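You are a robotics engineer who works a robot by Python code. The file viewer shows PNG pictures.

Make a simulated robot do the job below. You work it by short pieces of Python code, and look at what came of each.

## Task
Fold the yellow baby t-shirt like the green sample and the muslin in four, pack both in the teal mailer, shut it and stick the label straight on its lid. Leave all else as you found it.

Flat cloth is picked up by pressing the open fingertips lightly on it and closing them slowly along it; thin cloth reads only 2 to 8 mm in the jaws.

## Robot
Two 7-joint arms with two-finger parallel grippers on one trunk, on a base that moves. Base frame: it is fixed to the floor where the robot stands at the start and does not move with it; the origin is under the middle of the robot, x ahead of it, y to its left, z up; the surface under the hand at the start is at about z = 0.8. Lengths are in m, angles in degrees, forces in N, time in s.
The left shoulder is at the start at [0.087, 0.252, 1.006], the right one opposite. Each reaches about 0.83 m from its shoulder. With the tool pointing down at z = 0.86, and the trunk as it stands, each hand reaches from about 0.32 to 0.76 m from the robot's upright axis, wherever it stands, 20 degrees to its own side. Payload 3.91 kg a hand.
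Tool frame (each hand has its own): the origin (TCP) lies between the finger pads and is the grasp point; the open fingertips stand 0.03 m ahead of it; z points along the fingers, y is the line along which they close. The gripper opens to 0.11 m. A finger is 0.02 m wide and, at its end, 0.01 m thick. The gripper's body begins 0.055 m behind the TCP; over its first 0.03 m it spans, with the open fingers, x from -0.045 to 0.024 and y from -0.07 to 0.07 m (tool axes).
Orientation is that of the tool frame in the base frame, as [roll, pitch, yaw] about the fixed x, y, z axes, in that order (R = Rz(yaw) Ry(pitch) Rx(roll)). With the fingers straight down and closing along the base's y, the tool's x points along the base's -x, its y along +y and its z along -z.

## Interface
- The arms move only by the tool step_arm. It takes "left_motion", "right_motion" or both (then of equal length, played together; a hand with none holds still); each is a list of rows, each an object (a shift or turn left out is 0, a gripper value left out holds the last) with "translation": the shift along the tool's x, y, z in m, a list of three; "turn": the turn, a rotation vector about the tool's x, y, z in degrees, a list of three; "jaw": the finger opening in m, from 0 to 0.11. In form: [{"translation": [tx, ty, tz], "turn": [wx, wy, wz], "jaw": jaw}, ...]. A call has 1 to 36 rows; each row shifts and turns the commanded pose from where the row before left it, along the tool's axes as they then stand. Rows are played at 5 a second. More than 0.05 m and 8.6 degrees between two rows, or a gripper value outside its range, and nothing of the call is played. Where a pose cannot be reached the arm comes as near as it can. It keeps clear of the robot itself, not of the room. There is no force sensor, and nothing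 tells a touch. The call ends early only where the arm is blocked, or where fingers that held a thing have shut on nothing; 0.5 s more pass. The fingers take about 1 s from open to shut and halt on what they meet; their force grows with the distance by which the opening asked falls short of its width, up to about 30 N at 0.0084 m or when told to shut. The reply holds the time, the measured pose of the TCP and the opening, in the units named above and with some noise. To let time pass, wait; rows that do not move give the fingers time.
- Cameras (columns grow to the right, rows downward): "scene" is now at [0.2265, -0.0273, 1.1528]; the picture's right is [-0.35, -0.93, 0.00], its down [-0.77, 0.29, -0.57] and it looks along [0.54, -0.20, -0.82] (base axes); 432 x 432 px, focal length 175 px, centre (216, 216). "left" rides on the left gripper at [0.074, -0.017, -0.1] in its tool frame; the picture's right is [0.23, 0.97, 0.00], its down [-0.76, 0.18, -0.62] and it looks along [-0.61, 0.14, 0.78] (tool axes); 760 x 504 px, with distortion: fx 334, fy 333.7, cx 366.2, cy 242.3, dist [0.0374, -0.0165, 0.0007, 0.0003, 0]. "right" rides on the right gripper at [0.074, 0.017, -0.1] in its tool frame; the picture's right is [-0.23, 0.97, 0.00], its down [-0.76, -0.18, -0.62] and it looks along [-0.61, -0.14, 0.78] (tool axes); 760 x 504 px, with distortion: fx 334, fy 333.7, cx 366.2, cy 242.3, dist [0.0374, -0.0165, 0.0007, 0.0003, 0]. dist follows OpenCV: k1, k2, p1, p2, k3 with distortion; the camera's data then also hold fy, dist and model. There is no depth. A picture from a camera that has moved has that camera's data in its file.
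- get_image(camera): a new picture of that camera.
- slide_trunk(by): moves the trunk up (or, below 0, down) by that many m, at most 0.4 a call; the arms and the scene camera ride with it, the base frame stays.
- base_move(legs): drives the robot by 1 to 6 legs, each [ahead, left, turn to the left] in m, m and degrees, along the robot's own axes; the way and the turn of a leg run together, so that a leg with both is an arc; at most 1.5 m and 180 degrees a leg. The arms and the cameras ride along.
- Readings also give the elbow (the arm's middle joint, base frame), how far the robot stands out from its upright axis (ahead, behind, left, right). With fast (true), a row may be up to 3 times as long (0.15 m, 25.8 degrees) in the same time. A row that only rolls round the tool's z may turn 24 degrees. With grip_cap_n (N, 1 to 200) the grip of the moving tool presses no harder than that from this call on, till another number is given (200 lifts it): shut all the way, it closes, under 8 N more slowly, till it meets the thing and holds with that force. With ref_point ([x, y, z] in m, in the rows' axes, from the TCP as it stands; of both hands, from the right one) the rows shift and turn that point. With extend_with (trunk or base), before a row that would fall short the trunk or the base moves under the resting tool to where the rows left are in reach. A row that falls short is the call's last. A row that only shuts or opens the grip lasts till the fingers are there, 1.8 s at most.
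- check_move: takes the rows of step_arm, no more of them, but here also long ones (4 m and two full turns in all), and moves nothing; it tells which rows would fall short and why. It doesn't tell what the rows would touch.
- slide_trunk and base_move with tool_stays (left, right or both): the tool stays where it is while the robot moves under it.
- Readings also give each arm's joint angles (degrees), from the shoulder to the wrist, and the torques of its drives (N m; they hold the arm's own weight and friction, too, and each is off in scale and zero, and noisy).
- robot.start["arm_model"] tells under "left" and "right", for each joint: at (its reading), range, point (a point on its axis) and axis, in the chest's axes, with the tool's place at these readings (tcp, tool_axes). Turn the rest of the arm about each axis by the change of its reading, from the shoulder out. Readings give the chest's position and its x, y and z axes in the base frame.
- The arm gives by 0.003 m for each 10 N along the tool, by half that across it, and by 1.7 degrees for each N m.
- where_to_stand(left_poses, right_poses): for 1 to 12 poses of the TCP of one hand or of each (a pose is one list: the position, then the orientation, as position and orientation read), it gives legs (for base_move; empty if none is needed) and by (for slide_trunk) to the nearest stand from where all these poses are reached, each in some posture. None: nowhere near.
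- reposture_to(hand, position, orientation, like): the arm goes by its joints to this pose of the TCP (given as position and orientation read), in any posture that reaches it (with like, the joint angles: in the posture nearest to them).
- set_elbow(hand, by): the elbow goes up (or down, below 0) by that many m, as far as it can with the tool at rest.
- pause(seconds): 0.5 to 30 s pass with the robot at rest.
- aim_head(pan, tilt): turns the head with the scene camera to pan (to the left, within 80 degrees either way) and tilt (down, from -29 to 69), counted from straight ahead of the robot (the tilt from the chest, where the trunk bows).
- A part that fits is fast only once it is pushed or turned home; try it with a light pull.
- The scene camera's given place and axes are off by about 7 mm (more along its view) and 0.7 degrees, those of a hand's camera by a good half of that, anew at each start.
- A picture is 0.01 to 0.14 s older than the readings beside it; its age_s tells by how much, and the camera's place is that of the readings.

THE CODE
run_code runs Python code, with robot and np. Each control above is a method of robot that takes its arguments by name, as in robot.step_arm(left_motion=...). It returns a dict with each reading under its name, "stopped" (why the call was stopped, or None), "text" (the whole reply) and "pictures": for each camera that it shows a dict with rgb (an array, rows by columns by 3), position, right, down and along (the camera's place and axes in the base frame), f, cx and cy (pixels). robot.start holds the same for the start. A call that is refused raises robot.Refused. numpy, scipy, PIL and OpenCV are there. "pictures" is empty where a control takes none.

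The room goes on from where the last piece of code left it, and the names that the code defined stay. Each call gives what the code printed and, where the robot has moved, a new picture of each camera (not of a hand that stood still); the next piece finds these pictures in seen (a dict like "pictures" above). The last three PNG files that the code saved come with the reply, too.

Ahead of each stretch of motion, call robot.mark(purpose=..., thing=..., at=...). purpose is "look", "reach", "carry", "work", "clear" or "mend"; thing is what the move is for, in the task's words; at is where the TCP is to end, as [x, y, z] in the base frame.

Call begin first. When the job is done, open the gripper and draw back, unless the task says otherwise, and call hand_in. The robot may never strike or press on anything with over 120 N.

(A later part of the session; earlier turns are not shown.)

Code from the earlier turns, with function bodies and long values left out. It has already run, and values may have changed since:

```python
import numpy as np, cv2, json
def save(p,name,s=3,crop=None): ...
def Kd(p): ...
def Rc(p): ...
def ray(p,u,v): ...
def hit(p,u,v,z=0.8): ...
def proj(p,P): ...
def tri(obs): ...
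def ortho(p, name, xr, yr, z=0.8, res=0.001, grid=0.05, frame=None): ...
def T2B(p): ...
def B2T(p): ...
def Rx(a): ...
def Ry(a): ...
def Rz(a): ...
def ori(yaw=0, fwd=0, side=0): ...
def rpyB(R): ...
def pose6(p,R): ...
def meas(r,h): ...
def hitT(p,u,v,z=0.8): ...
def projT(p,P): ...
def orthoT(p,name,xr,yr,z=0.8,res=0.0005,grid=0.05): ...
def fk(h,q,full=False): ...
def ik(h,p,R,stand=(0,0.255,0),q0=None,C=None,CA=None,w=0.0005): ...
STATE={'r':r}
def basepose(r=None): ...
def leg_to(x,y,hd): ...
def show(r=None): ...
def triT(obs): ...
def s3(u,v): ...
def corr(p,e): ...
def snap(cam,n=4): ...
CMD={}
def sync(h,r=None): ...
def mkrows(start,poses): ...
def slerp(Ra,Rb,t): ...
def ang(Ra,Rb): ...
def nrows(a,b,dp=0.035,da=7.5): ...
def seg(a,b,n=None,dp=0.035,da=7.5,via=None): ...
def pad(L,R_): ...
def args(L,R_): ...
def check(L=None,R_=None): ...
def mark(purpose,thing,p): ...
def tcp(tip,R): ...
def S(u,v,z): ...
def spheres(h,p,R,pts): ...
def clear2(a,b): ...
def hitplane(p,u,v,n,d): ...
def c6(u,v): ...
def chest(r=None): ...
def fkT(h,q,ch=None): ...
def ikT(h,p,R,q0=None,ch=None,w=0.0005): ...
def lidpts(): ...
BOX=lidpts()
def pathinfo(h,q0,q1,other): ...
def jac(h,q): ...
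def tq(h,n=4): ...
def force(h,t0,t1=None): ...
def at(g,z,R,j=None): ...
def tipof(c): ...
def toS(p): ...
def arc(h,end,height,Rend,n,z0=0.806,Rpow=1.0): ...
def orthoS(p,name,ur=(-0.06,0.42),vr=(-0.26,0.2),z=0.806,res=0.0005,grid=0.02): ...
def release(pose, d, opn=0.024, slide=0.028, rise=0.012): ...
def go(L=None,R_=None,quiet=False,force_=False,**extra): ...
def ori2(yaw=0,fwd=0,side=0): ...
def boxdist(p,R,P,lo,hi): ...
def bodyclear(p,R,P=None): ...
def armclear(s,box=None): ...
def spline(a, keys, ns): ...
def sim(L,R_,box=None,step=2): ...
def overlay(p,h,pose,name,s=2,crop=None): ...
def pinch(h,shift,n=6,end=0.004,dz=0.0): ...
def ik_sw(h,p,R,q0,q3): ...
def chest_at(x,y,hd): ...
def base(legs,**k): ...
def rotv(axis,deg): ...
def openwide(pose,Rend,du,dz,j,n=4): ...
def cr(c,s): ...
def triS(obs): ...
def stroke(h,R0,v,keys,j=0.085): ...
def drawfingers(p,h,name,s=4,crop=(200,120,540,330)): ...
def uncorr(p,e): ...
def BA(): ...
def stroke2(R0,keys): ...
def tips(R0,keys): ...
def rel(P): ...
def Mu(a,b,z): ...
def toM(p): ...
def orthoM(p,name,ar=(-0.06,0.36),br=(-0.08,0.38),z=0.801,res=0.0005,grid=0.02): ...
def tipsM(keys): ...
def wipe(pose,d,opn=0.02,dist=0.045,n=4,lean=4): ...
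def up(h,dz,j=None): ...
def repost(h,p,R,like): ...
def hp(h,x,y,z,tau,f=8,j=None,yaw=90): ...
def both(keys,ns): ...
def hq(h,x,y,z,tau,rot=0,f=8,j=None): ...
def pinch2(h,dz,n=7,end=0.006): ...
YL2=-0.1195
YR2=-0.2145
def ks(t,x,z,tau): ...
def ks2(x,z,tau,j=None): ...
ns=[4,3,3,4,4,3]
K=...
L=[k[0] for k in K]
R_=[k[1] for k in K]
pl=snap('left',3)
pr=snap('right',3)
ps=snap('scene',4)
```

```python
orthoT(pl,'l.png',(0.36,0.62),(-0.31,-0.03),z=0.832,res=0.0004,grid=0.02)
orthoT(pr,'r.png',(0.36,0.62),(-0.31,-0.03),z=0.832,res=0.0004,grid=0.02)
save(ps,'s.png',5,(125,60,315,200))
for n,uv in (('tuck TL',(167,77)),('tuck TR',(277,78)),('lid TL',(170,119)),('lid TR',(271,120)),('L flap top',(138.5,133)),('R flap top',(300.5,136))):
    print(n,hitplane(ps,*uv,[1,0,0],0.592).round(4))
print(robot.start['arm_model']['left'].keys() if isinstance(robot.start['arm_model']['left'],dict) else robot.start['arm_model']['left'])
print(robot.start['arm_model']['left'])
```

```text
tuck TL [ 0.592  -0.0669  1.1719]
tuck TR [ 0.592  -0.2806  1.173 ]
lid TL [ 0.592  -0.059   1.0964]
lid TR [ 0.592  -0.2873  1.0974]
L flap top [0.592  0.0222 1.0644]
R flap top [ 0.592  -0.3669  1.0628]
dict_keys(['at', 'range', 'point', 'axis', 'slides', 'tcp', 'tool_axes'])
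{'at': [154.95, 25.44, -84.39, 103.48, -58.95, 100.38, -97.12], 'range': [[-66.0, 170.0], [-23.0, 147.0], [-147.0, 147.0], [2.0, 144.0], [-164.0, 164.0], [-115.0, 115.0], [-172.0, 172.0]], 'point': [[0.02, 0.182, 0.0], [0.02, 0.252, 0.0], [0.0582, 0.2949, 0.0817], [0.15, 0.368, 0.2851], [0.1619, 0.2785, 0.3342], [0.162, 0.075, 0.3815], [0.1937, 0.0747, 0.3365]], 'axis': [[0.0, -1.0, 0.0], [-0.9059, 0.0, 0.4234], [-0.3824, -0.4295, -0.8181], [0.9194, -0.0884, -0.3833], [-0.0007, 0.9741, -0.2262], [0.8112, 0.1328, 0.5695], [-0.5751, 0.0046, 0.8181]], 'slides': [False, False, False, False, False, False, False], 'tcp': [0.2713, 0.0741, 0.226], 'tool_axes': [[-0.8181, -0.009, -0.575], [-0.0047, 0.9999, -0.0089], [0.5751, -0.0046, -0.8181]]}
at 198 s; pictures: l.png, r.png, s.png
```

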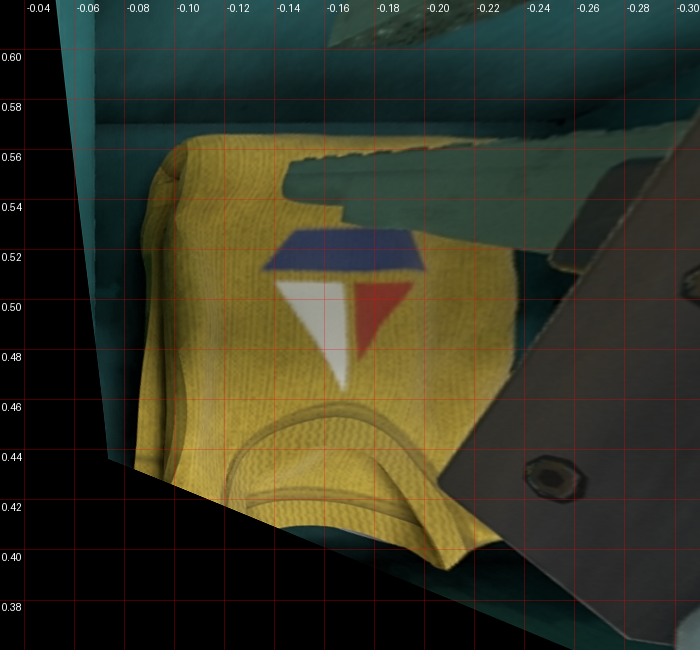

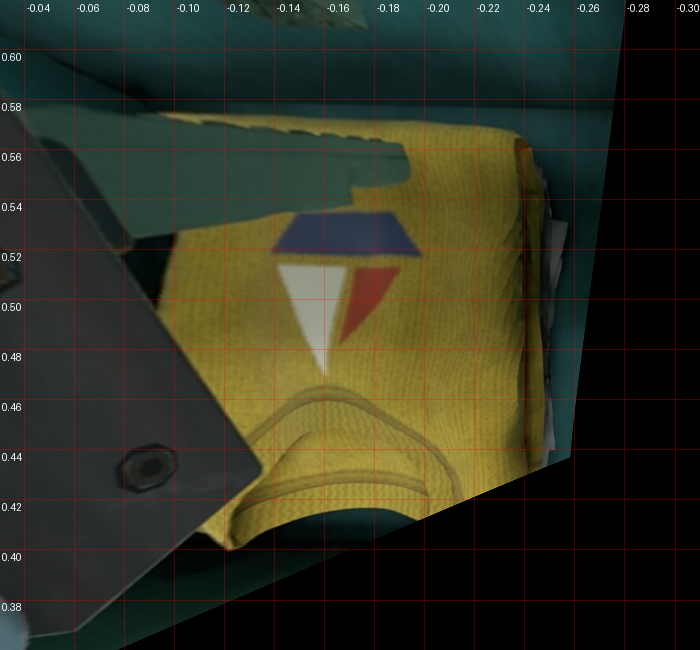

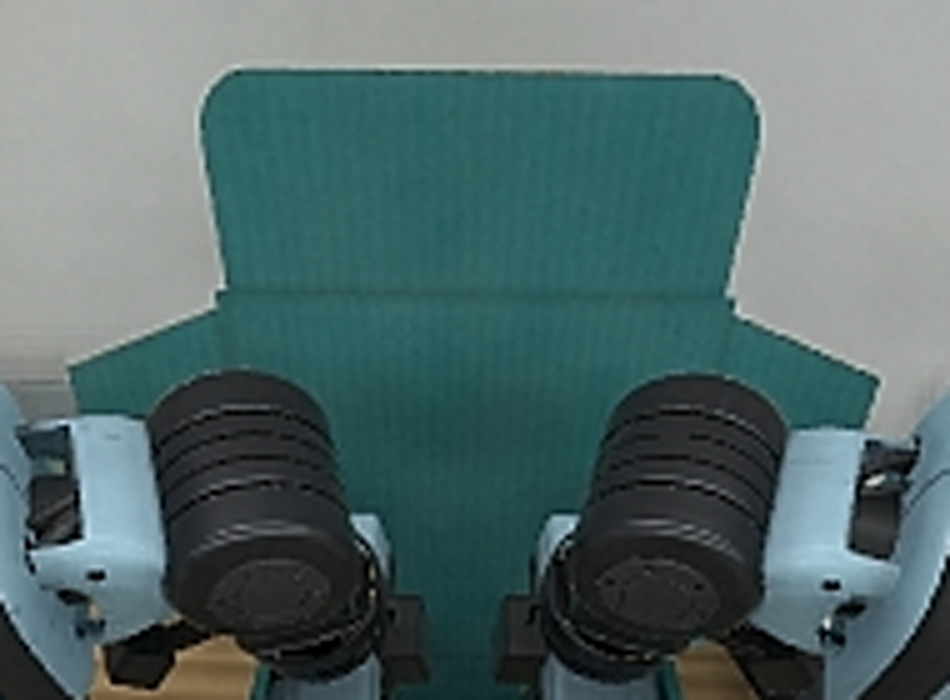

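```python
XH={'left':0.588,'right':0.595};YH={'left':-0.057,'right':-0.286}
def flap(h,al,w=0.055,z=1.047,beta=12,j=None,lead=0):
    s=1 if h=='left' else -1;a=np.radians(al)
    R=Rz(s*(al+lead))@ori2(-90*s,beta);return (tcp([XH[h]-w*np.sin(a),YH[h]+s*w*np.cos(a),z],R),R,j)
def simc(L,R_,ch,q=None,box=None,step=2):
    box=BOX if box is None else box
    if L and R_: L,R_=pad(L,R_)
    n=len(L or R_);q=q or {h:np.array(STATE['r'][h+'_joint angles']) for h in ('left','right')};q=dict(q)
    for i in range(n):
        s={};msg=''
        for h,ps_ in (('left',L),('right',R_)):
            if ps_: q[h],e,a,_=ikT(h,ps_[i][0],ps_[i][1],q0=q[h],ch=ch,w=0.002)
            f=fkT(h,q[h],ch);s[h]=spheres(h,*f)
            if ps_:
                b=armclear(s[h],box);msg+=' | %s %s e%.3f/%.0f body %.3f arm %.3f(%d)'%(h[0],q[h].round().astype(int),e,a,bodyclear(f[0],f[1],box[0]),b[0],b[1][0]+12)
        c=clear2(s['left'],s['right'])
        if i%step==0 or i==n-1: print(i,msg,'| LR',float(c[0]),c[1])
    return q
C,CA=chest();ch2=(C+[0,0,0.15],CA)
def shift(p,d): return (p[0]+np.array(d),p[1],p[2])
l0=shift(CMD['left'],[0,0,0.15]);r0=shift(CMD['right'],[0,0,0.15])
pl1=flap('left',0,z=1.095,j=0.034);pr1=flap('right',0,z=1.095,j=0.034)
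L=seg(l0,pl1,6,via=np.array([0.515,0.02,1.13]));R_=seg(r0,pr1,6,via=np.array([0.52,-0.363,1.13]))
q=simc(L,R_,ch2,step=1)
L=[flap('left',a) for a in range(0,121,8)];R_=[flap('right',a) for a in range(0,121,8)]
q=simc(L,R_,ch2,q,step=2)
```

```text
0  | l [120  31 -84 102  72 -80 -20] e0.000/0 body 0.022 arm 0.078(12) | r [117  32 -80 101  71 -82 -22] e0.000/0 body 0.016 arm 0.072(12) | LR 0.131 (4, 10)
1  | l [121  34 -82 100  79 -82 -26] e0.000/0 body 0.015 arm 0.080(12) | r [118  36 -78  99  78 -84 -28] e0.000/0 body 0.010 arm 0.075(12) | LR 0.199 (4, 10)
2  | l [121  36 -80  95  85 -85 -32] e0.000/0 body 0.018 arm 0.085(12) | r [119  37 -76  94  84 -87 -34] e0.000/0 body 0.017 arm 0.081(12) | LR 0.251 (4, 10)
3  | l [122  35 -79  88  90 -88 -37] e0.000/0 body 0.030 arm 0.088(12) | r [120  36 -75  87  88 -90 -40] e0.000/0 body 0.030 arm 0.086(12) | LR 0.286 (4, 10)
4  | l [122  32 -78  79  93 -91 -43] e0.000/0 body 0.037 arm 0.087(12) | r [120  33 -75  78  91 -93 -45] e0.000/0 body 0.038 arm 0.086(12) | LR 0.303 (4, 10)
5  | l [123  27 -78  67  96 -94 -49] e0.000/0 body 0.035 arm 0.082(12) | r [121  28 -75  65  93 -96 -51] e0.000/0 body 0.037 arm 0.083(12) | LR 0.303 (10, 4)
0  | l [119  28 -80  69  94 -90 -49] e0.000/0 body 0.028 arm 0.057(12) | r [117  29 -76  67  91 -92 -52] e0.000/0 body 0.030 arm 0.058(12) | LR 0.303 (10, 4)
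2  | l [118  31 -80  78  91 -87 -28] e0.000/0 body 0.030 arm 0.058(12) | r [116  33 -76  77  89 -90 -30] e0.000/0 body 0.030 arm 0.058(12) | LR 0.273 (4, 10)
4  | l [118  33 -80  85  88 -86  -6] e0.000/0 body 0.031 arm 0.059(12) | r [116  35 -76  84  87 -88  -9] e0.000/0 body 0.029 arm 0.057(12) | LR 0.234 (4, 10)
6  | l [119  33 -81  91  85 -86  15] e0.000/0 body 0.033 arm 0.060(12) | r [116  35 -77  90  83 -88  12] e0.000/0 body 0.029 arm 0.056(12) | LR 0.191 (4, 10)
8  | l [119  32 -82  94  82 -87  35] e0.000/0 body 0.034 arm 0.060(12) | r [116  34 -78  93  80 -90  32] e0.000/0 body 0.028 arm 0.055(12) | LR 0.145 (4, 10)
10  | l [120  29 -83  94  79 -90  55] e0.000/0 body 0.034 arm 0.060(12) | r [116  31 -78  94  77 -92  52] e0.000/0 body 0.028 arm 0.054(12) | LR 0.1 (4, 10)
12  | l [120  25 -83  92  78 -93  72] e0.000/0 body 0.027 arm 0.060(12) | r [117  27 -79  92  75 -95  70] e0.000/0 body 0.020 arm 0.053(12) | LR 0.061 (5, 11)
14  | l [120  20 -84  88  77 -96  88] e0.000/0 body 0.007 arm 0.054(12) | r [117  22 -79  88  74 -99  86] e0.000/0 body 0.001 arm 0.047(12) | LR 0.006 (13, 13)
15  | l [120  18 -84  85  77 -97  96] e0.000/0 body 0.000 arm 0.049(12) | r [ 117   20  -79   85   73 -100   93] e0.000/0 body 0.000 arm 0.043(12) | LR -0.034 (13, 13)
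at 198 s; pictures: none, as the robot has not moved
```

```python
mark('reach','teal mailer side flaps',pl1[0])
r=robot.slide_trunk(by=0.15);STATE['r']=r;sync('left');sync('right');show(r)
L=seg(CMD['left'],pl1,6,via=np.array([0.500,0.02,1.13]));R_=seg(CMD['right'],pr1,6,via=np.array([0.505,-0.363,1.13]))
sim(L,R_,step=1);check(L,R_)
```

```text
t 200.6 stopped None base [-0.046 -0.166  0.1  ] chest [-0.1053, -0.1316, 1.2458]
left [ 0.5306 -0.1145  1.0569] z [ 0.43 -0.14 -0.89] y [0.9  0.01 0.44] jaw 0.024 q [86.1, 18.5, -70.0, 87.1, 54.5, -84.2, -29.2] tq [20.36, -0.76, 8.7, 1.83, -0.18, 0.31, 0.21] elb [0.29 0.17 1.16]
right [ 0.5361 -0.2183  1.057 ] z [ 0.43  0.14 -0.89] y [-0.9  -0.   -0.44] jaw 0.024 q [85.2, 19.2, -68.3, 86.5, 54.1, -84.6, -31.2] tq [19.32, 0.34, 8.01, 2.37, -0.38, 0.18, 0.03] elb [ 0.29 -0.5   1.16]
0  | l [ 87  24 -67  89  62 -88 -33] e0.000 body 0.025 arm 0.081(12) | r [ 86  25 -65  89  61 -88 -35] e0.000 body 0.019 arm 0.076(12) | LR 0.131 (4, 10)
1  | l [ 89  27 -64  88  68 -91 -37] e0.000 body 0.021 arm 0.086(12) | r [ 88  28 -62  87  67 -92 -39] e0.000 body 0.016 arm 0.080(12) | LR 0.2 (4, 10)
2  | l [ 90  27 -62  83  73 -94 -41] e0.000 body 0.021 arm 0.091(12) | r [ 89  29 -60  82  72 -95 -44] e0.000 body 0.018 arm 0.086(12) | LR 0.251 (4, 10)
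3  | l [ 92  26 -61  75  76 -97 -47] e0.000 body 0.031 arm 0.092(12) | r [ 92  27 -60  73  75 -98 -49] e0.000 body 0.031 arm 0.089(12) | LR 0.286 (4, 10)
4  | l [ 95  22 -61  62  78 -99 -53] e0.000 body 0.037 arm 0.088(12) | r [  95   23  -60   61   77 -100  -56] e0.000 body 0.038 arm 0.087(12) | LR 0.303 (4, 10)
5  | l [  99   14  -62   42   78 -100  -63] e0.000 body 0.035 arm 0.082(12) | r [  99   14  -61   39   77 -101  -66] e0.000 body 0.037 arm 0.083(12) | LR 0.303 (4, 10)
CHECK: every row is in reach
at 201 s; pictures: scene, right, left
```

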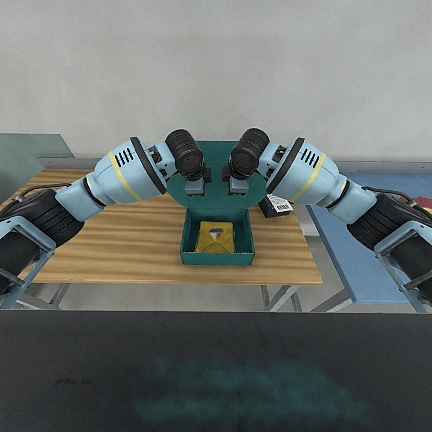

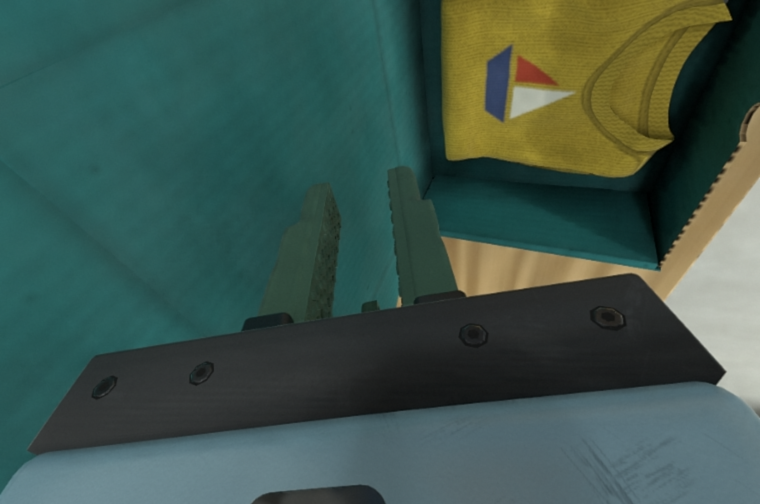

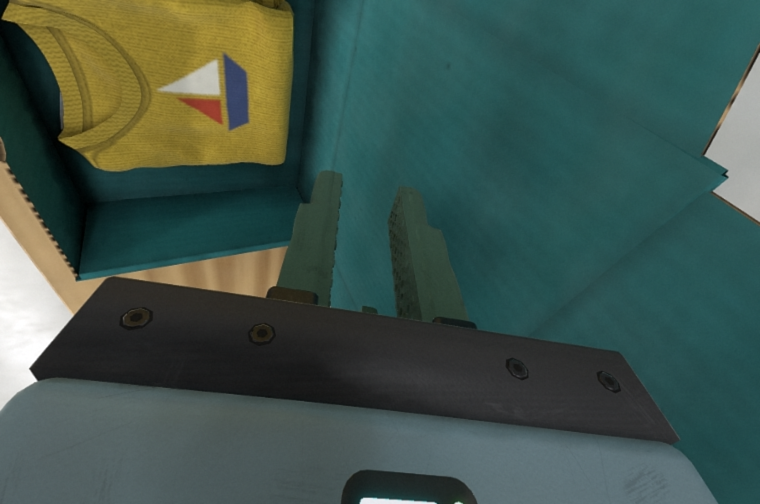

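```python
psH=snap('scene',6)
go(L,R_)
pl=snap('left',3); pr=snap('right',3);ps=snap('scene',6)
save(ps,'s.png',5,(130,110,320,280))
```

```text
left err mm [-0.7 -1.2  2.2] deg 0.3 jaw 0.0341
right err mm [-1.7 -0.2  2.1] deg 0.5 jaw 0.0338
t 202.4 stopped None base [-0.046 -0.166  0.1  ] chest [-0.1063, -0.1313, 1.2459]
left [0.5873 0.003  1.1265] z [-0.   -0.2  -0.98] y [ 1. -0. -0.] jaw 0.0341 q [99.4, 13.1, -62.0, 41.4, 78.0, -100.7, -63.3] tq [23.4, -0.85, 5.94, 1.98, 0.34, 0.16, 0.19] elb [0.3  0.14 1.24]
right [ 0.5933 -0.3474  1.1264] z [ 0.    0.21 -0.98] y [-1.    0.01 -0.  ] jaw 0.0338 q [99.1, 14.3, -60.2, 39.8, 76.7, -101.0, -65.5] tq [21.82, 0.95, 4.44, 2.89, 0.01, 0.15, 0.02] elb [ 0.31 -0.47  1.24]
at 202 s; pictures: scene, right, left, s.png
```

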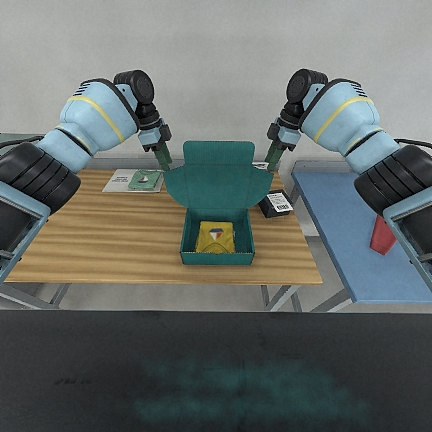

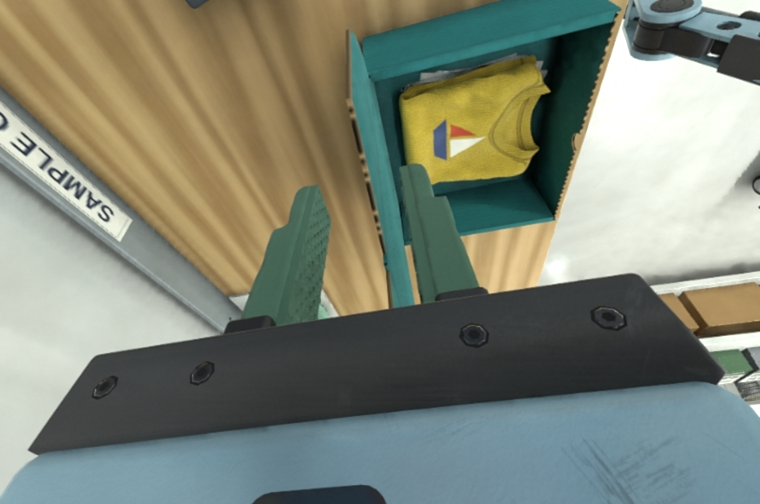

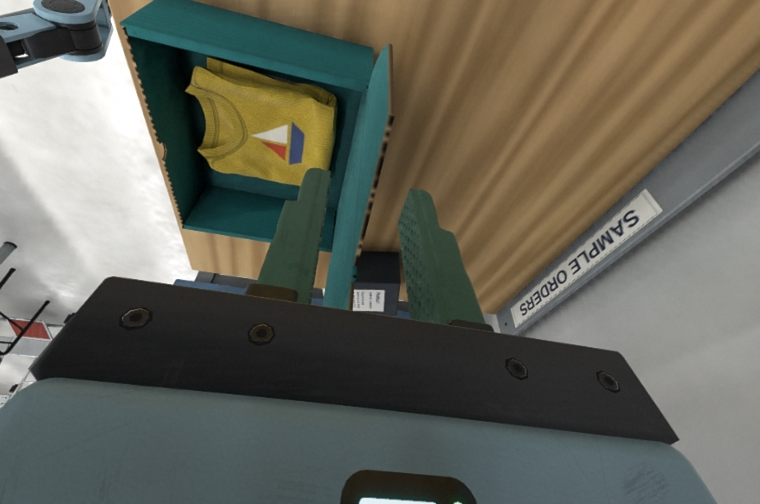

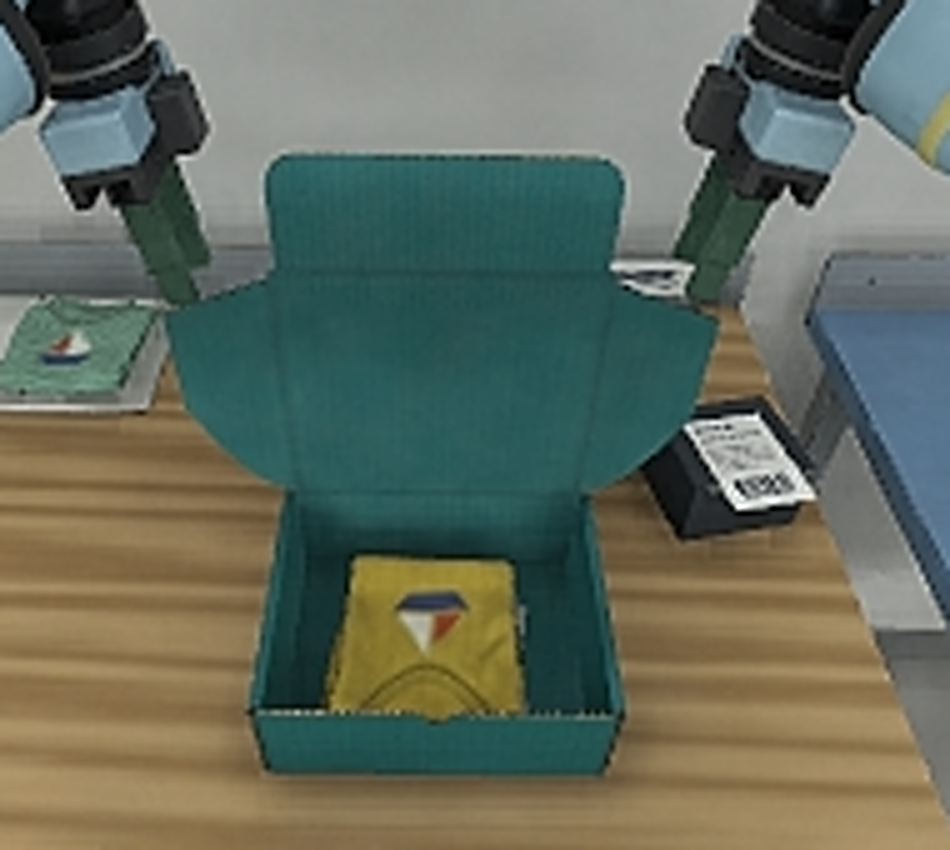

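```python
def sp(u,v): return (ps,130+(u+.5)/5-.5,110+(v+.5)/5-.5)
save(pl,'l.png',4,(320,20,440,310));save(pr,'r.png',4,(320,20,440,310))
print('L corner',triT([sp(165,314),(pl,390,118)]))
print('R corner',triT([sp(719,315),(pr,350,103)]))
for z in (1.064,):
    print('L',hitT(pl,390,118,z),'R',hitT(pr,350,103,z))
for uv,z in (((379,180),1.08),((366,218),1.086)): print('L',hitT(pl,*uv,z))
for uv,z in (((365,170),1.077),((380,235),1.087)): print('R',hitT(pr,*uv,z))
for n,uv in (('Lh top',(277,283)),('Lh bot',(296,480)),('Rh top',(609,283)),('Rh bot',(583,480)),('hinge',(440,493)),('tuckcrease',(440,272)),('tucktop',(440,157)),('Lc',(165,314)),('Rc',(719,315)),('tuckL',(266,190)),('tuckR',(625,190))):
    p,u,v=sp(*uv);print(n,hitplane(p,u,v,[1,0,0],0.592).round(4))
for n,uv,z in (('FL',(249,712),0.891),('FR',(623,717),0.891),('BL',(284,493),0.891),('BR',(593,495),0.891),('FLb',(266,772),0.8),('FRb',(606,775),0.8)):
    p,u,v=sp(*uv);print(n,hitT(p,u,v,z).round(4))
```

```text
L corner (array([0.5909, 0.0203, 1.0665]), array([0.0013, 0.0013]))
R corner (array([ 0.5928, -0.3662,  1.0683]), array([0.0015, 0.0015]))
L [0.59208275 0.01764634 1.064     ] R [ 0.59241098 -0.3654609   1.064     ]
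L [ 0.59317578 -0.00573941  1.08      ]
L [ 0.5917318  -0.02710924  1.086     ]
R [ 0.59261085 -0.33853106  1.077     ]
R [ 0.59343977 -0.30183568  1.087     ]
Lh top [ 0.592  -0.0594  1.0905]
Lh bot [ 0.592  -0.0531  0.9044]
Rh top [ 0.592 -0.284  1.094]
Rh bot [ 0.592  -0.2922  0.9087]
hinge [ 0.592  -0.1735  0.8912]
tuckcrease [ 0.592  -0.1697  1.1005]
tucktop [ 0.592  -0.1683  1.1783]
Lc [0.592  0.0219 1.0647]
Rc [ 0.592  -0.3645  1.07  ]
tuckL [ 0.592  -0.0604  1.156 ]
tuckR [ 0.592  -0.2835  1.1593]
FL [ 0.3791 -0.0434  0.891 ]
FR [ 0.3787 -0.2986  0.891 ]
BL [ 0.5899 -0.0419  0.891 ]
BR [ 0.5922 -0.3031  0.891 ]
FLb [ 0.3813 -0.043   0.8   ]
FRb [ 0.3821 -0.3018  0.8   ]
at 202 s; pictures: l.png, r.png
```

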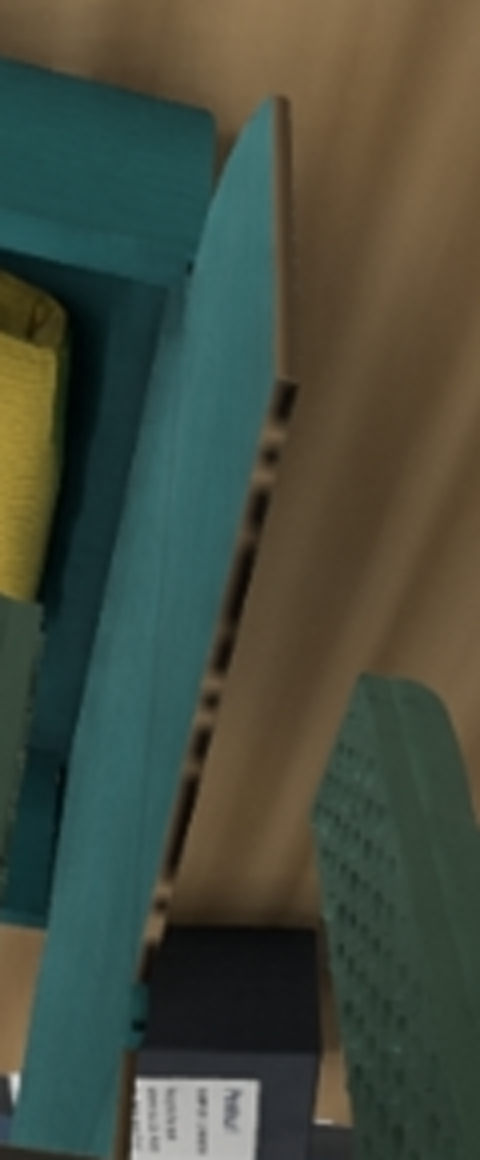

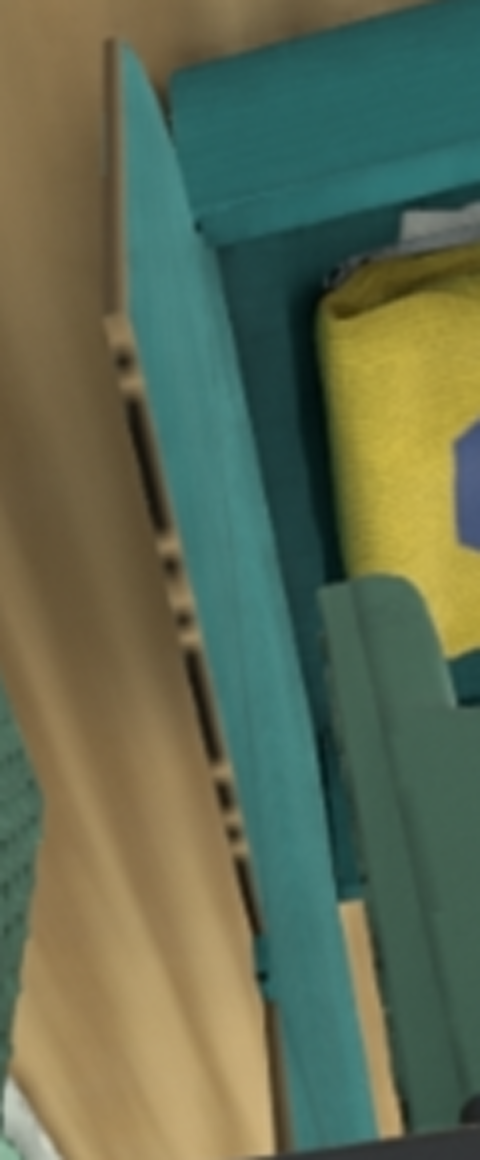

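```python
XH={'left':0.5915,'right':0.5928};YH={'left':-0.058,'right':-0.287}
def lead(a): return np.interp(a,[0,10,75,114],[0,8,6,-11])
out={}
for h in ('left','right'):
    P=[flap(h,0,z=1.072,j=0.022),flap(h,0,z=1.052,j=0.013),flap(h,0,z=1.045,j=0.008),flap(h,0,z=1.045,j=0.008)]
    for a in [3,8,15,22,30,38,46,54,62,70,78,86,94,102,109,114]: P.append(flap(h,a,z=1.045,beta=np.interp(a,[0,60,114],[12,12,8]),lead=lead(a)))
    out[h]=P
L,R_=out['left'],out['right']
sim(L,R_,step=3)
a=args(L,R_)[0];print(max(np.linalg.norm(r['turn']) for r in a['left_motion']))
check(L,R_)
```

```text
0  | l [ 97  13 -62  41  77 -98 -64] e0.000 body 0.029 arm 0.067(12) | r [ 97  15 -61  42  76 -99 -66] e0.000 body 0.033 arm 0.070(12) | LR 0.303 (10, 4)
3  | l [ 95  13 -63  42  77 -96 -64] e0.000 body 0.027 arm 0.055(12) | r [ 94  16 -61  42  76 -97 -66] e0.000 body 0.031 arm 0.059(12) | LR 0.303 (10, 4)
6  | l [ 91  20 -61  58  74 -95 -33] e0.000 body 0.028 arm 0.055(12) | r [ 90  22 -59  59  73 -96 -35] e0.000 body 0.031 arm 0.058(12) | LR 0.262 (4, 10)
9  | l [ 88  22 -60  71  69 -96  -3] e0.000 body 0.029 arm 0.056(12) | r [ 86  24 -57  72  68 -97  -5] e0.000 body 0.031 arm 0.058(12) | LR 0.208 (4, 10)
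12  | l [ 86  21 -59  77  63 -99  25] e0.000 body 0.030 arm 0.056(12) | r [  84   23  -57   78   62 -100   23] e0.000 body 0.030 arm 0.056(12) | LR 0.143 (4, 10)
15  | l [  86   16  -59   75   60 -103   46] e0.000 body 0.028 arm 0.052(12) | r [  85   18  -57   77   58 -104   44] e0.000 body 0.027 arm 0.051(12) | LR 0.084 (4, 10)
18  | l [  87   11  -59   69   58 -105   58] e0.000 body 0.012 arm 0.044(12) | r [  86   13  -57   71   56 -107   56] e0.000 body 0.010 arm 0.043(12) | LR 0.037 (5, 11)
19  | l [  88    9  -59   67   57 -105   60] e0.000 body 0.006 arm 0.042(12) | r [  86   12  -57   69   56 -107   59] e0.000 body 0.005 arm 0.040(12) | LR 0.029 (5, 11)
9.0
CHECK: every row is in reach
at 202 s; pictures: scene
```

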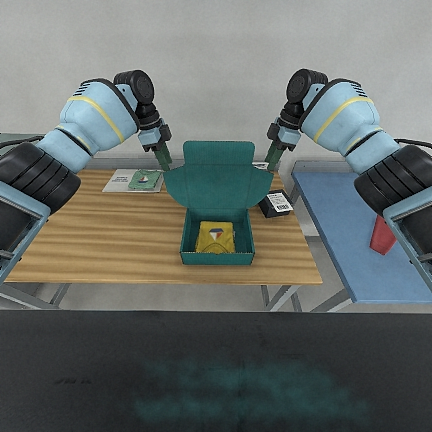

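```python
def lead(a): return np.interp(a,[0,15,75,114],[0,7,6,-11])
for h in ('left','right'):
    P=[flap(h,0,z=1.072,j=0.022),flap(h,0,z=1.052,j=0.013),flap(h,0,z=1.045,j=0.008),flap(h,0,z=1.045,j=0.008)]
    for a in [3,8.5,14,22,30,38,46,54,62,70,78,86,94,102,109,114]: P.append(flap(h,a,z=1.045,beta=np.interp(a,[0,60,114],[12,12,9]),lead=lead(a)))
    out[h]=P
L,R_=out['left'],out['right']
mark('work','teal mailer side flaps',L[-1][0])
go(L,R_)
pl=snap('left',3); pr=snap('right',3);ps=snap('scene',6)
save(ps,'s.png',5,(130,110,320,280))
```

```text
left err mm [12.9 68.2  1.7] deg 55.2 jaw 0.0101
right err mm [ 12.8 -70.1   2.2] deg 54.4 jaw 0.0079
STOPPED stopped in row 11 (right hand): the held thing left the tool; the commanded pose is now the measured one []
t 205.0 stopped stopped in row 11 (right hand): the held thing left the tool; the commanded pose is now the measured one base [-0.046 -0.166  0.1  ] chest [-0.1054, -0.1316, 1.2455]
left [ 0.5496 -0.0133  1.0763] z [ 0.16 -0.13 -0.98] y [0.67 0.74 0.01] jaw 0.0101 q [88.3, 22.8, -61.4, 72.7, 69.6, -95.8, 1.1] tq [22.65, -1.61, 8.16, 2.06, 0.2, 0.65, 0.25] elb [0.28 0.19 1.18]
right [ 0.5508 -0.3336  1.0768] z [ 0.16  0.13 -0.98] y [-0.66  0.75 -0.01] jaw 0.0079 q [87.1, 25.4, -59.3, 73.9, 68.9, -96.4, 0.1] tq [20.32, -1.0, 6.82, 3.1, 0.33, 0.23, 0.03] elb [ 0.28 -0.53  1.17]
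Traceback (most recent call last):
  File "code118", line 9, in <module>
    go(L,R_)
    ~~^^^^^^
  File "code24", line 17, in go
    show(r);raise RuntimeError('stopped')
            ^^^^^^^^^^^^^^^^^^^^^^^^^^^^^
RuntimeError: stopped
at 205 s; pictures: scene, right, left
```

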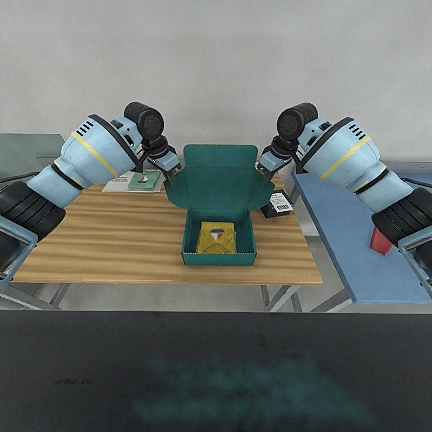

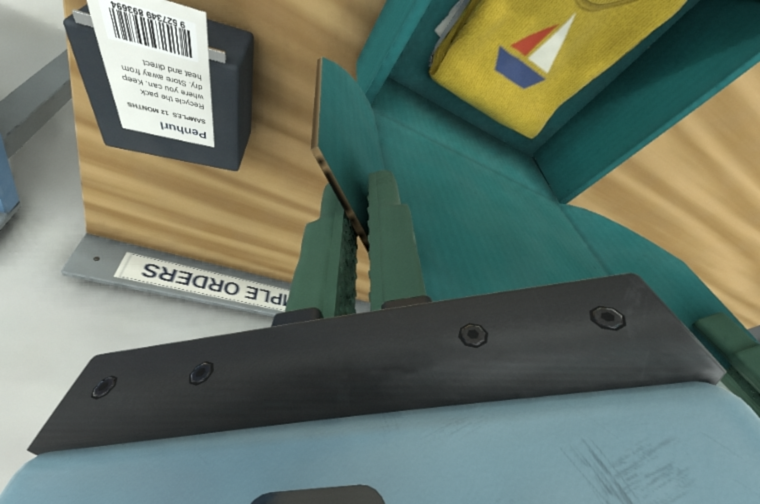

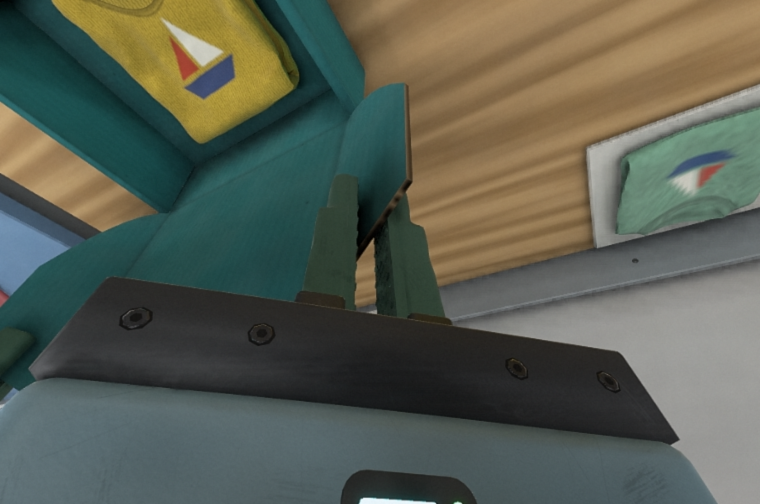

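```python
pl=snap('left',3); pr=snap('right',4);ps=snap('scene',6);prLab1=pr;psLab1=ps
save(ps,'s.png',5,(130,110,320,280))
a=hitT(pl,410,181,1.066);b=hitT(pl,362,250,1.078);print('L',a,b,np.degrees(np.arctan2(b[0]-a[0],a[1]-b[1])))
a=hitT(pr,315,149,1.067);b=hitT(pr,366,242,1.079);print('R',a,b,np.degrees(np.arctan2(b[0]-a[0],b[1]-a[1])))
orthoT(pl,'l.png',(0.48,0.66),(-0.33,0.03),z=0.891,res=0.0004,grid=0.02)
orthoT(pr,'r.png',(0.48,0.66),(-0.36,0.0),z=0.891,res=0.0004,grid=0.02)
```

```text
L [0.5386372  0.00957011 1.066     ] [ 0.55153191 -0.01634732  1.078     ] 26.451738430568604
R [ 0.53051928 -0.35965894  1.067     ] [ 0.55035985 -0.33165307  1.079     ] 35.315404384446516
at 205 s; pictures: s.png, l.png, r.png
```

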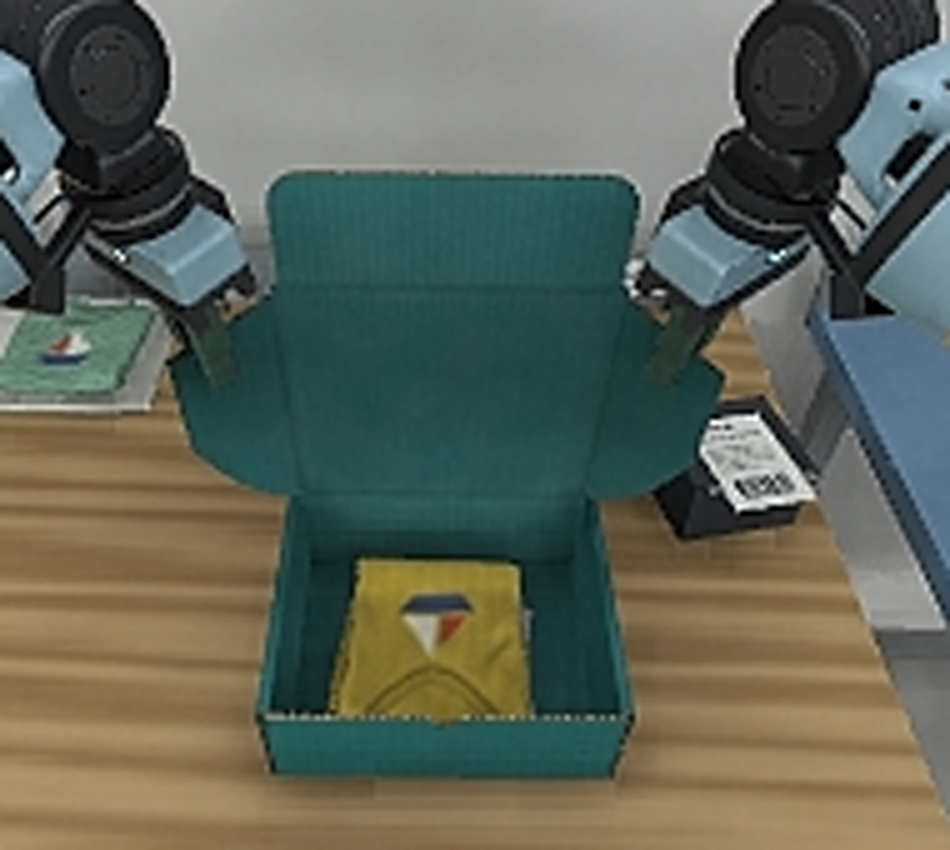

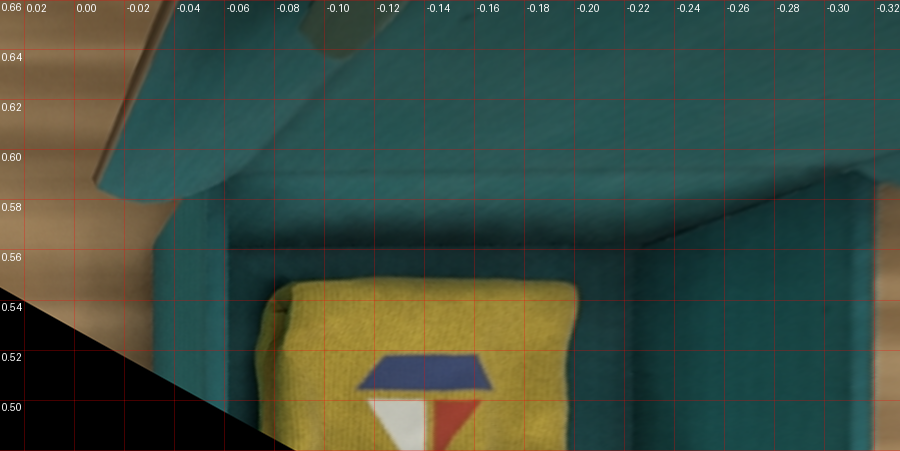

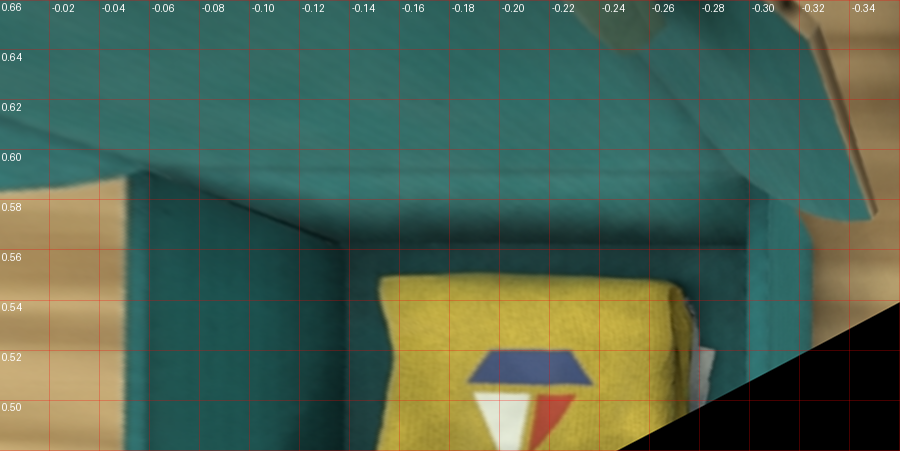

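```python
YH={'left':-0.064,'right':-0.293};W={'left':0.052,'right':0.046}
def flap2(h,al,hand,xh,w,z=1.045,beta=12,j=None):
    s=1 if h=='left' else -1;a=np.radians(al)
    R=Rz(s*hand)@ori2(-90*s,beta);return (tcp([xh-w*np.sin(a),YH[h]+s*w*np.cos(a),z],R),R,j)
out={}
for h in ('left','right'):
    s=1 if h=='left' else -1;t0=tipof(CMD[h]);a0=np.degrees(np.arccos(s*(t0[1]-YH[h])/W[h]));x0=t0[0]+W[h]*np.sin(np.radians(a0))
    h0=np.degrees(np.arctan2(-CMD[h][1][0,0],s*CMD[h][1][1,0]));print(h,t0,a0,x0,h0)
    P=[];n=13
    for i in range(1,n+1):
        t=i/n;al=a0+(120-a0)*(t-0.04*np.sin(2*np.pi*t)*0);hand=np.interp(t,[0,0.4,1],[h0,80,103])
        P.append(flap2(h,al,hand,x0+(0.588-x0)*min(1,t*1.6),W[h]+(0.052-W[h])*max(0,t-0.5)*2,beta=np.interp(t,[0,0.4,1],[12,12,9]),j=0.012))
    out[h]=P
L,R_=out['left'],out['right']
sim(L,R_,step=3)
a=args(L,R_)[0];print([round(np.linalg.norm(r['turn']),1) for r in a['left_motion']])
mark('work','teal mailer side flaps',L[-1][0])
go(L,R_)
pl=snap('left',3); pr=snap('right',3);ps=snap('scene',6)
save(ps,'s.png',5,(130,110,320,280))
```

```text
left [ 0.55421872 -0.01726434  1.04693438] 26.00409649579411 0.5770173592017864 47.79999999999999
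right [ 0.55564149 -0.32959143  1.0474669 ] 37.30071366770834 0.5835174161198539 48.599999999999994
0  | l [ 88  23 -61  75  68 -96   9] e0.000 body 0.031 arm 0.057(12) | r [ 86  25 -59  76  68 -97   7] e0.000 body 0.032 arm 0.059(12) | LR 0.185 (4, 10)
3  | l [ 87  21 -61  79  64 -99  31] e0.000 body 0.032 arm 0.058(12) | r [ 86  24 -59  79  63 -99  29] e0.000 body 0.029 arm 0.056(12) | LR 0.138 (4, 10)
6  | l [  87   18  -61   78   61 -102   45] e0.000 body 0.031 arm 0.055(12) | r [  86   21  -59   78   60 -102   43] e0.000 body 0.026 arm 0.052(12) | LR 0.096 (4, 10)
9  | l [  88   13  -61   74   59 -103   54] e0.000 body 0.024 arm 0.052(12) | r [  86   17  -59   76   59 -104   52] e0.000 body 0.020 arm 0.049(12) | LR 0.057 (5, 11)
12  | l [  89    9  -61   67   58 -104   62] e0.000 body 0.005 arm 0.042(12) | r [  87   13  -59   71   57 -105   60] e0.000 body 0.005 arm 0.042(12) | LR 0.02 (5, 11)
[np.float64(6.1), np.float64(6.2), np.float64(6.2), np.float64(6.2), np.float64(6.2), np.float64(3.6), np.float64(3.0), np.float64(3.0), np.float64(3.0), np.float64(3.0), np.float64(3.0), np.float64(3.0), np.float64(3.0)]
left err mm [0.5 8.9 0.9] deg 2.2 jaw 0.0156
right err mm [ 1.  -7.9  2.4] deg 2.2 jaw 0.0125
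t 208.2 stopped None base [-0.046 -0.166  0.1  ] chest [-0.1068, -0.1312, 1.246]
left [ 0.5388 -0.0821  1.0755] z [ 0.16  0.06 -0.99] y [-0.26  0.97  0.02] jaw 0.0156 q [88.8, 9.4, -61.7, 67.1, 57.4, -104.6, 62.7] tq [20.54, -13.06, 7.16, 6.05, 2.83, 2.94, -0.31] elb [0.3  0.12 1.18]
right [ 0.5394 -0.2738  1.077 ] z [ 0.16 -0.01 -0.99] y [0.25 0.97 0.03] jaw 0.0125 q [86.0, 14.0, -57.1, 71.5, 57.0, -105.5, 60.7] tq [16.37, -12.77, 3.98, 6.65, 2.02, 2.07, -0.63] elb [ 0.3  -0.47  1.17]
at 208 s; pictures: scene, right, left, s.png
```

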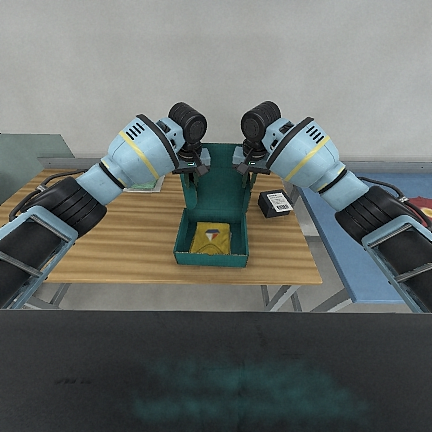

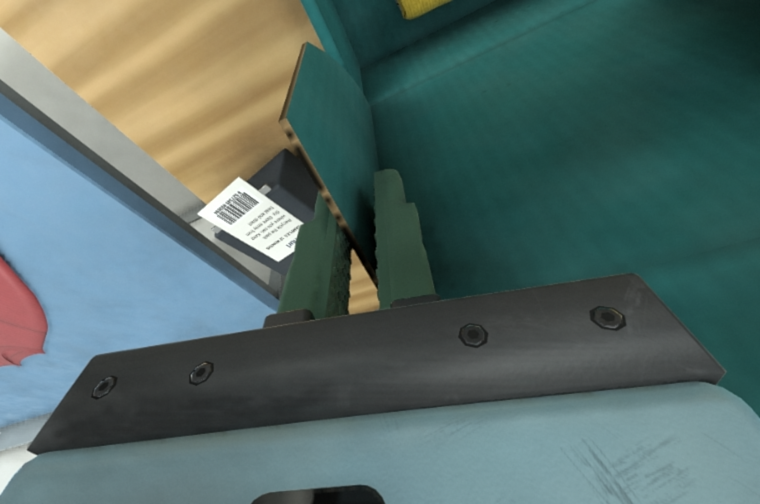

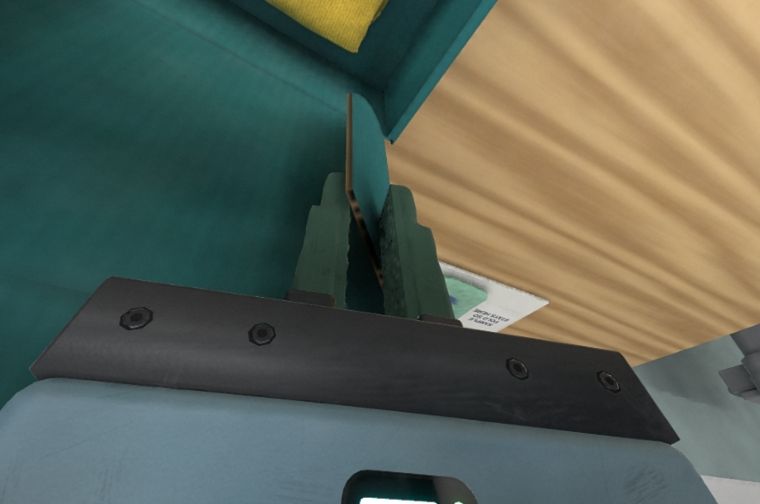

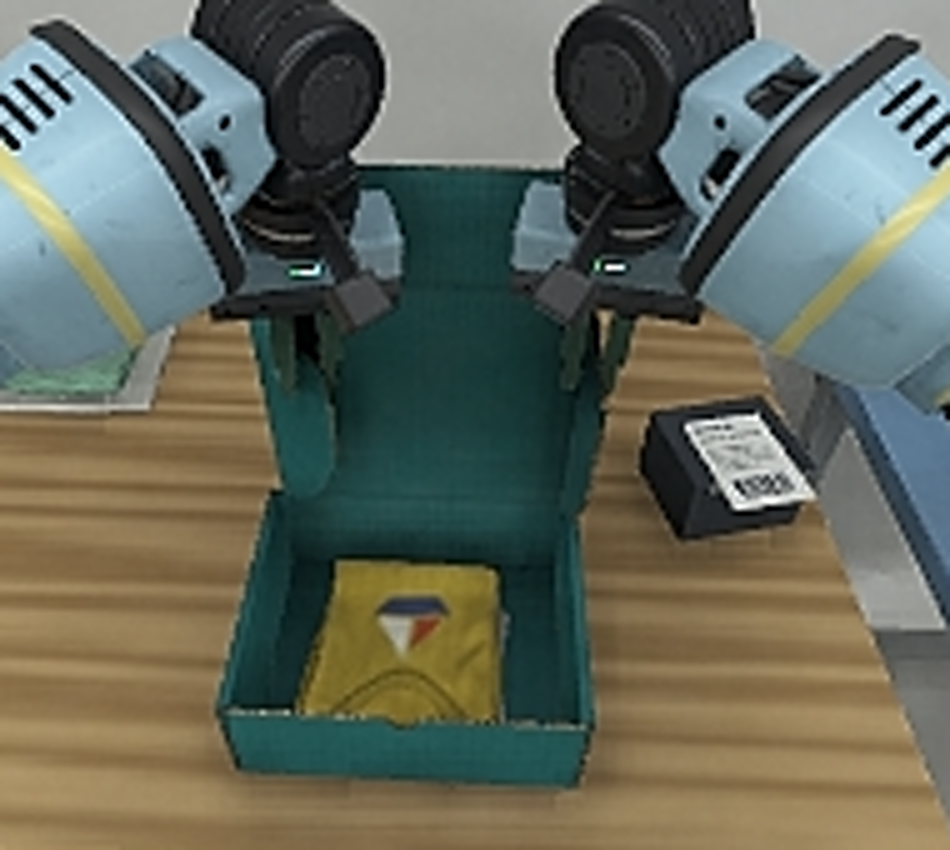

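```python
a=hitT(pl,349,192,1.063);b=hitT(pl,381,283,1.078);print('L',a,b,np.degrees(np.arctan2(b[0]-a[0],a[1]-b[1])), 'low',hitT(pl,350,96,0.975))
a=hitT(pr,283,119,1.063);b=hitT(pr,376,285,1.080);print('R',a,b,np.degrees(np.arctan2(b[0]-a[0],b[1]-a[1])), 'low',hitT(pr,305,44,0.975))
def lean(p,u,v,s,xh=0.59):
    best=None
    for ph in np.arange(-20,91,0.25):
        X=hitplane(p,u,v,[np.cos(np.radians(ph)),0,np.sin(np.radians(ph))],xh*np.cos(np.radians(ph))+0.891*np.sin(np.radians(ph)))
        e=abs(np.hypot(X[0]-xh,X[2]-0.891)-s)
        if ph<45 and (best is None or e<best[0]): best=(e,ph,X.round(4))
    return best
print('tuck top',lean(*sp(460,168),0.287),'crease',lean(*sp(460,288),0.209))
for n,uv,z in (('FL',(217,710),0.891),('FR',(596,727),0.891),('BL',(272,492),0.891),('BR',(582,512),0.891),('hinge',(430,497),0.891),('FLb',(238,770),0.8),('FRb',(579,787),0.8)):
    p,u,v=sp(*uv);print(n,hitT(p,u,v,z).round(4))
im=np.clip(ps['rgb'].astype(float)*1.6,0,255).astype(np.uint8);save(im,'s.png',9,(170,130,280,220))
```

```text
L [ 0.53054295 -0.09404174  1.063     ] [ 0.55733893 -0.06561167  1.078     ] 136.69484651554484 low [ 0.5378749  -0.09522295  0.975     ]
R [ 0.49574334 -0.27537739  1.063     ] [ 0.56501731 -0.27990231  1.08      ] 93.73720079887065 low [ 0.50054146 -0.2778209   0.975     ]
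tuck top (np.float64(0.00016529570537932026), np.float64(2.25), array([ 0.5787, -0.1807,  1.1779])) crease (np.float64(7.156646319356197e-05), np.float64(4.25), array([ 0.5745, -0.1833,  1.0995]))
FL [ 0.3802 -0.0217  0.891 ]
FR [ 0.3705 -0.2796  0.891 ]
BL [ 0.5909 -0.0319  0.891 ]
BR [ 0.5719 -0.2921  0.891 ]
hinge [ 0.5873 -0.1655  0.891 ]
FLb [ 0.3825 -0.0218  0.8   ]
FRb [ 0.3718 -0.2805  0.8   ]
at 208 s; pictures: s.png
```

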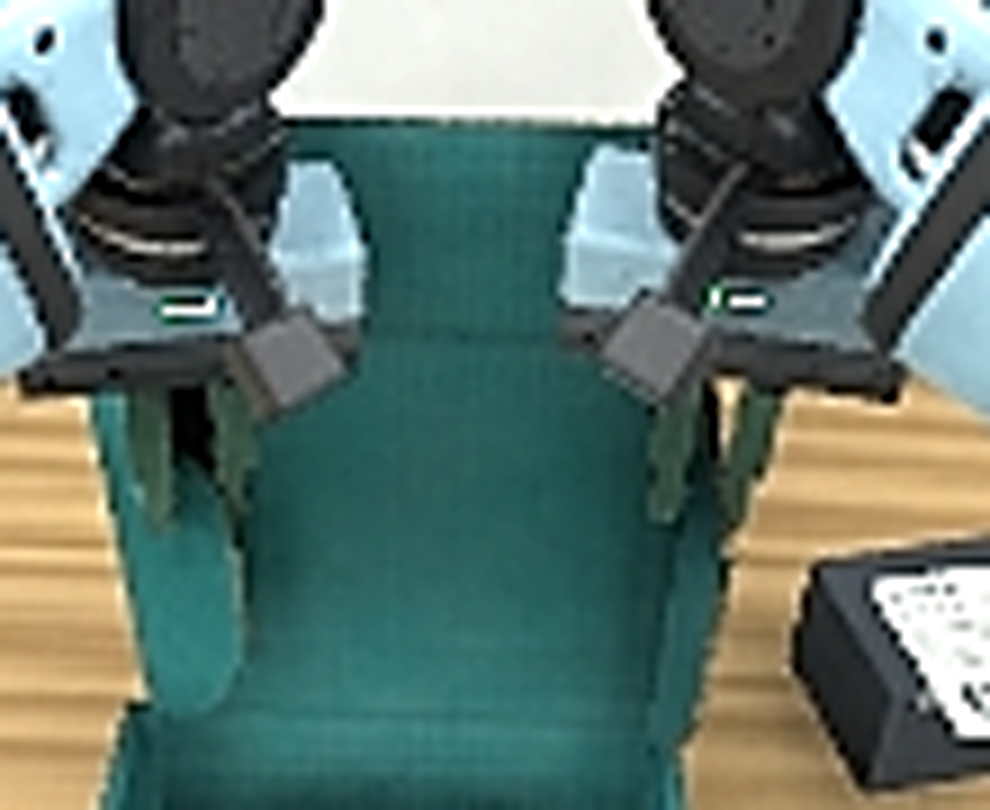

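```python
sync('left');sync('right')
pL=(CMD['left'][0]+[0,-0.001,0],CMD['left'][1],0.012)
p0,R0,_=CMD['right']
R_=[(p0+[0,0,0],R0,0.02),(p0+[-0.003,-0.006,0],R0,0.03),(p0+[-0.012,-0.008,0],R0,0.03),(p0+[-0.022,-0.008,-0.002],R0,0.03)]
L=[pL]*4
mark('mend','teal mailer side flaps',R_[-1][0])
go(L,R_)
pl=snap('left',3); pr=snap('right',3);ps=snap('scene',6)
save(ps,'s.png',5,(130,110,320,280))
```

```text
left err mm [ 0.6 -3.2  0.2] deg 0.7 jaw 0.0146
right err mm [-0.3  2.3  0.3] deg 0.4 jaw 0.0307
t 209.5 stopped None base [-0.046 -0.166  0.1  ] chest [-0.1061, -0.1315, 1.2455]
left [ 0.5395 -0.0863  1.0757] z [ 0.15  0.06 -0.99] y [-0.25  0.97  0.02] jaw 0.0146 q [89.2, 8.7, -62.0, 66.5, 57.4, -104.7, 62.3] tq [20.72, -9.34, 7.82, 5.19, 2.36, 2.28, -0.03] elb [0.3  0.11 1.18]
right [ 0.5171 -0.2795  1.0753] z [ 0.16 -0.01 -0.99] y [0.25 0.97 0.03] jaw 0.0307 q [86.5, 18.7, -61.1, 79.6, 62.0, -104.8, 65.7] tq [17.82, -6.84, 5.83, 4.64, 1.16, 1.24, -0.5] elb [ 0.29 -0.5   1.17]
at 209 s; pictures: scene, right, left, s.png
```

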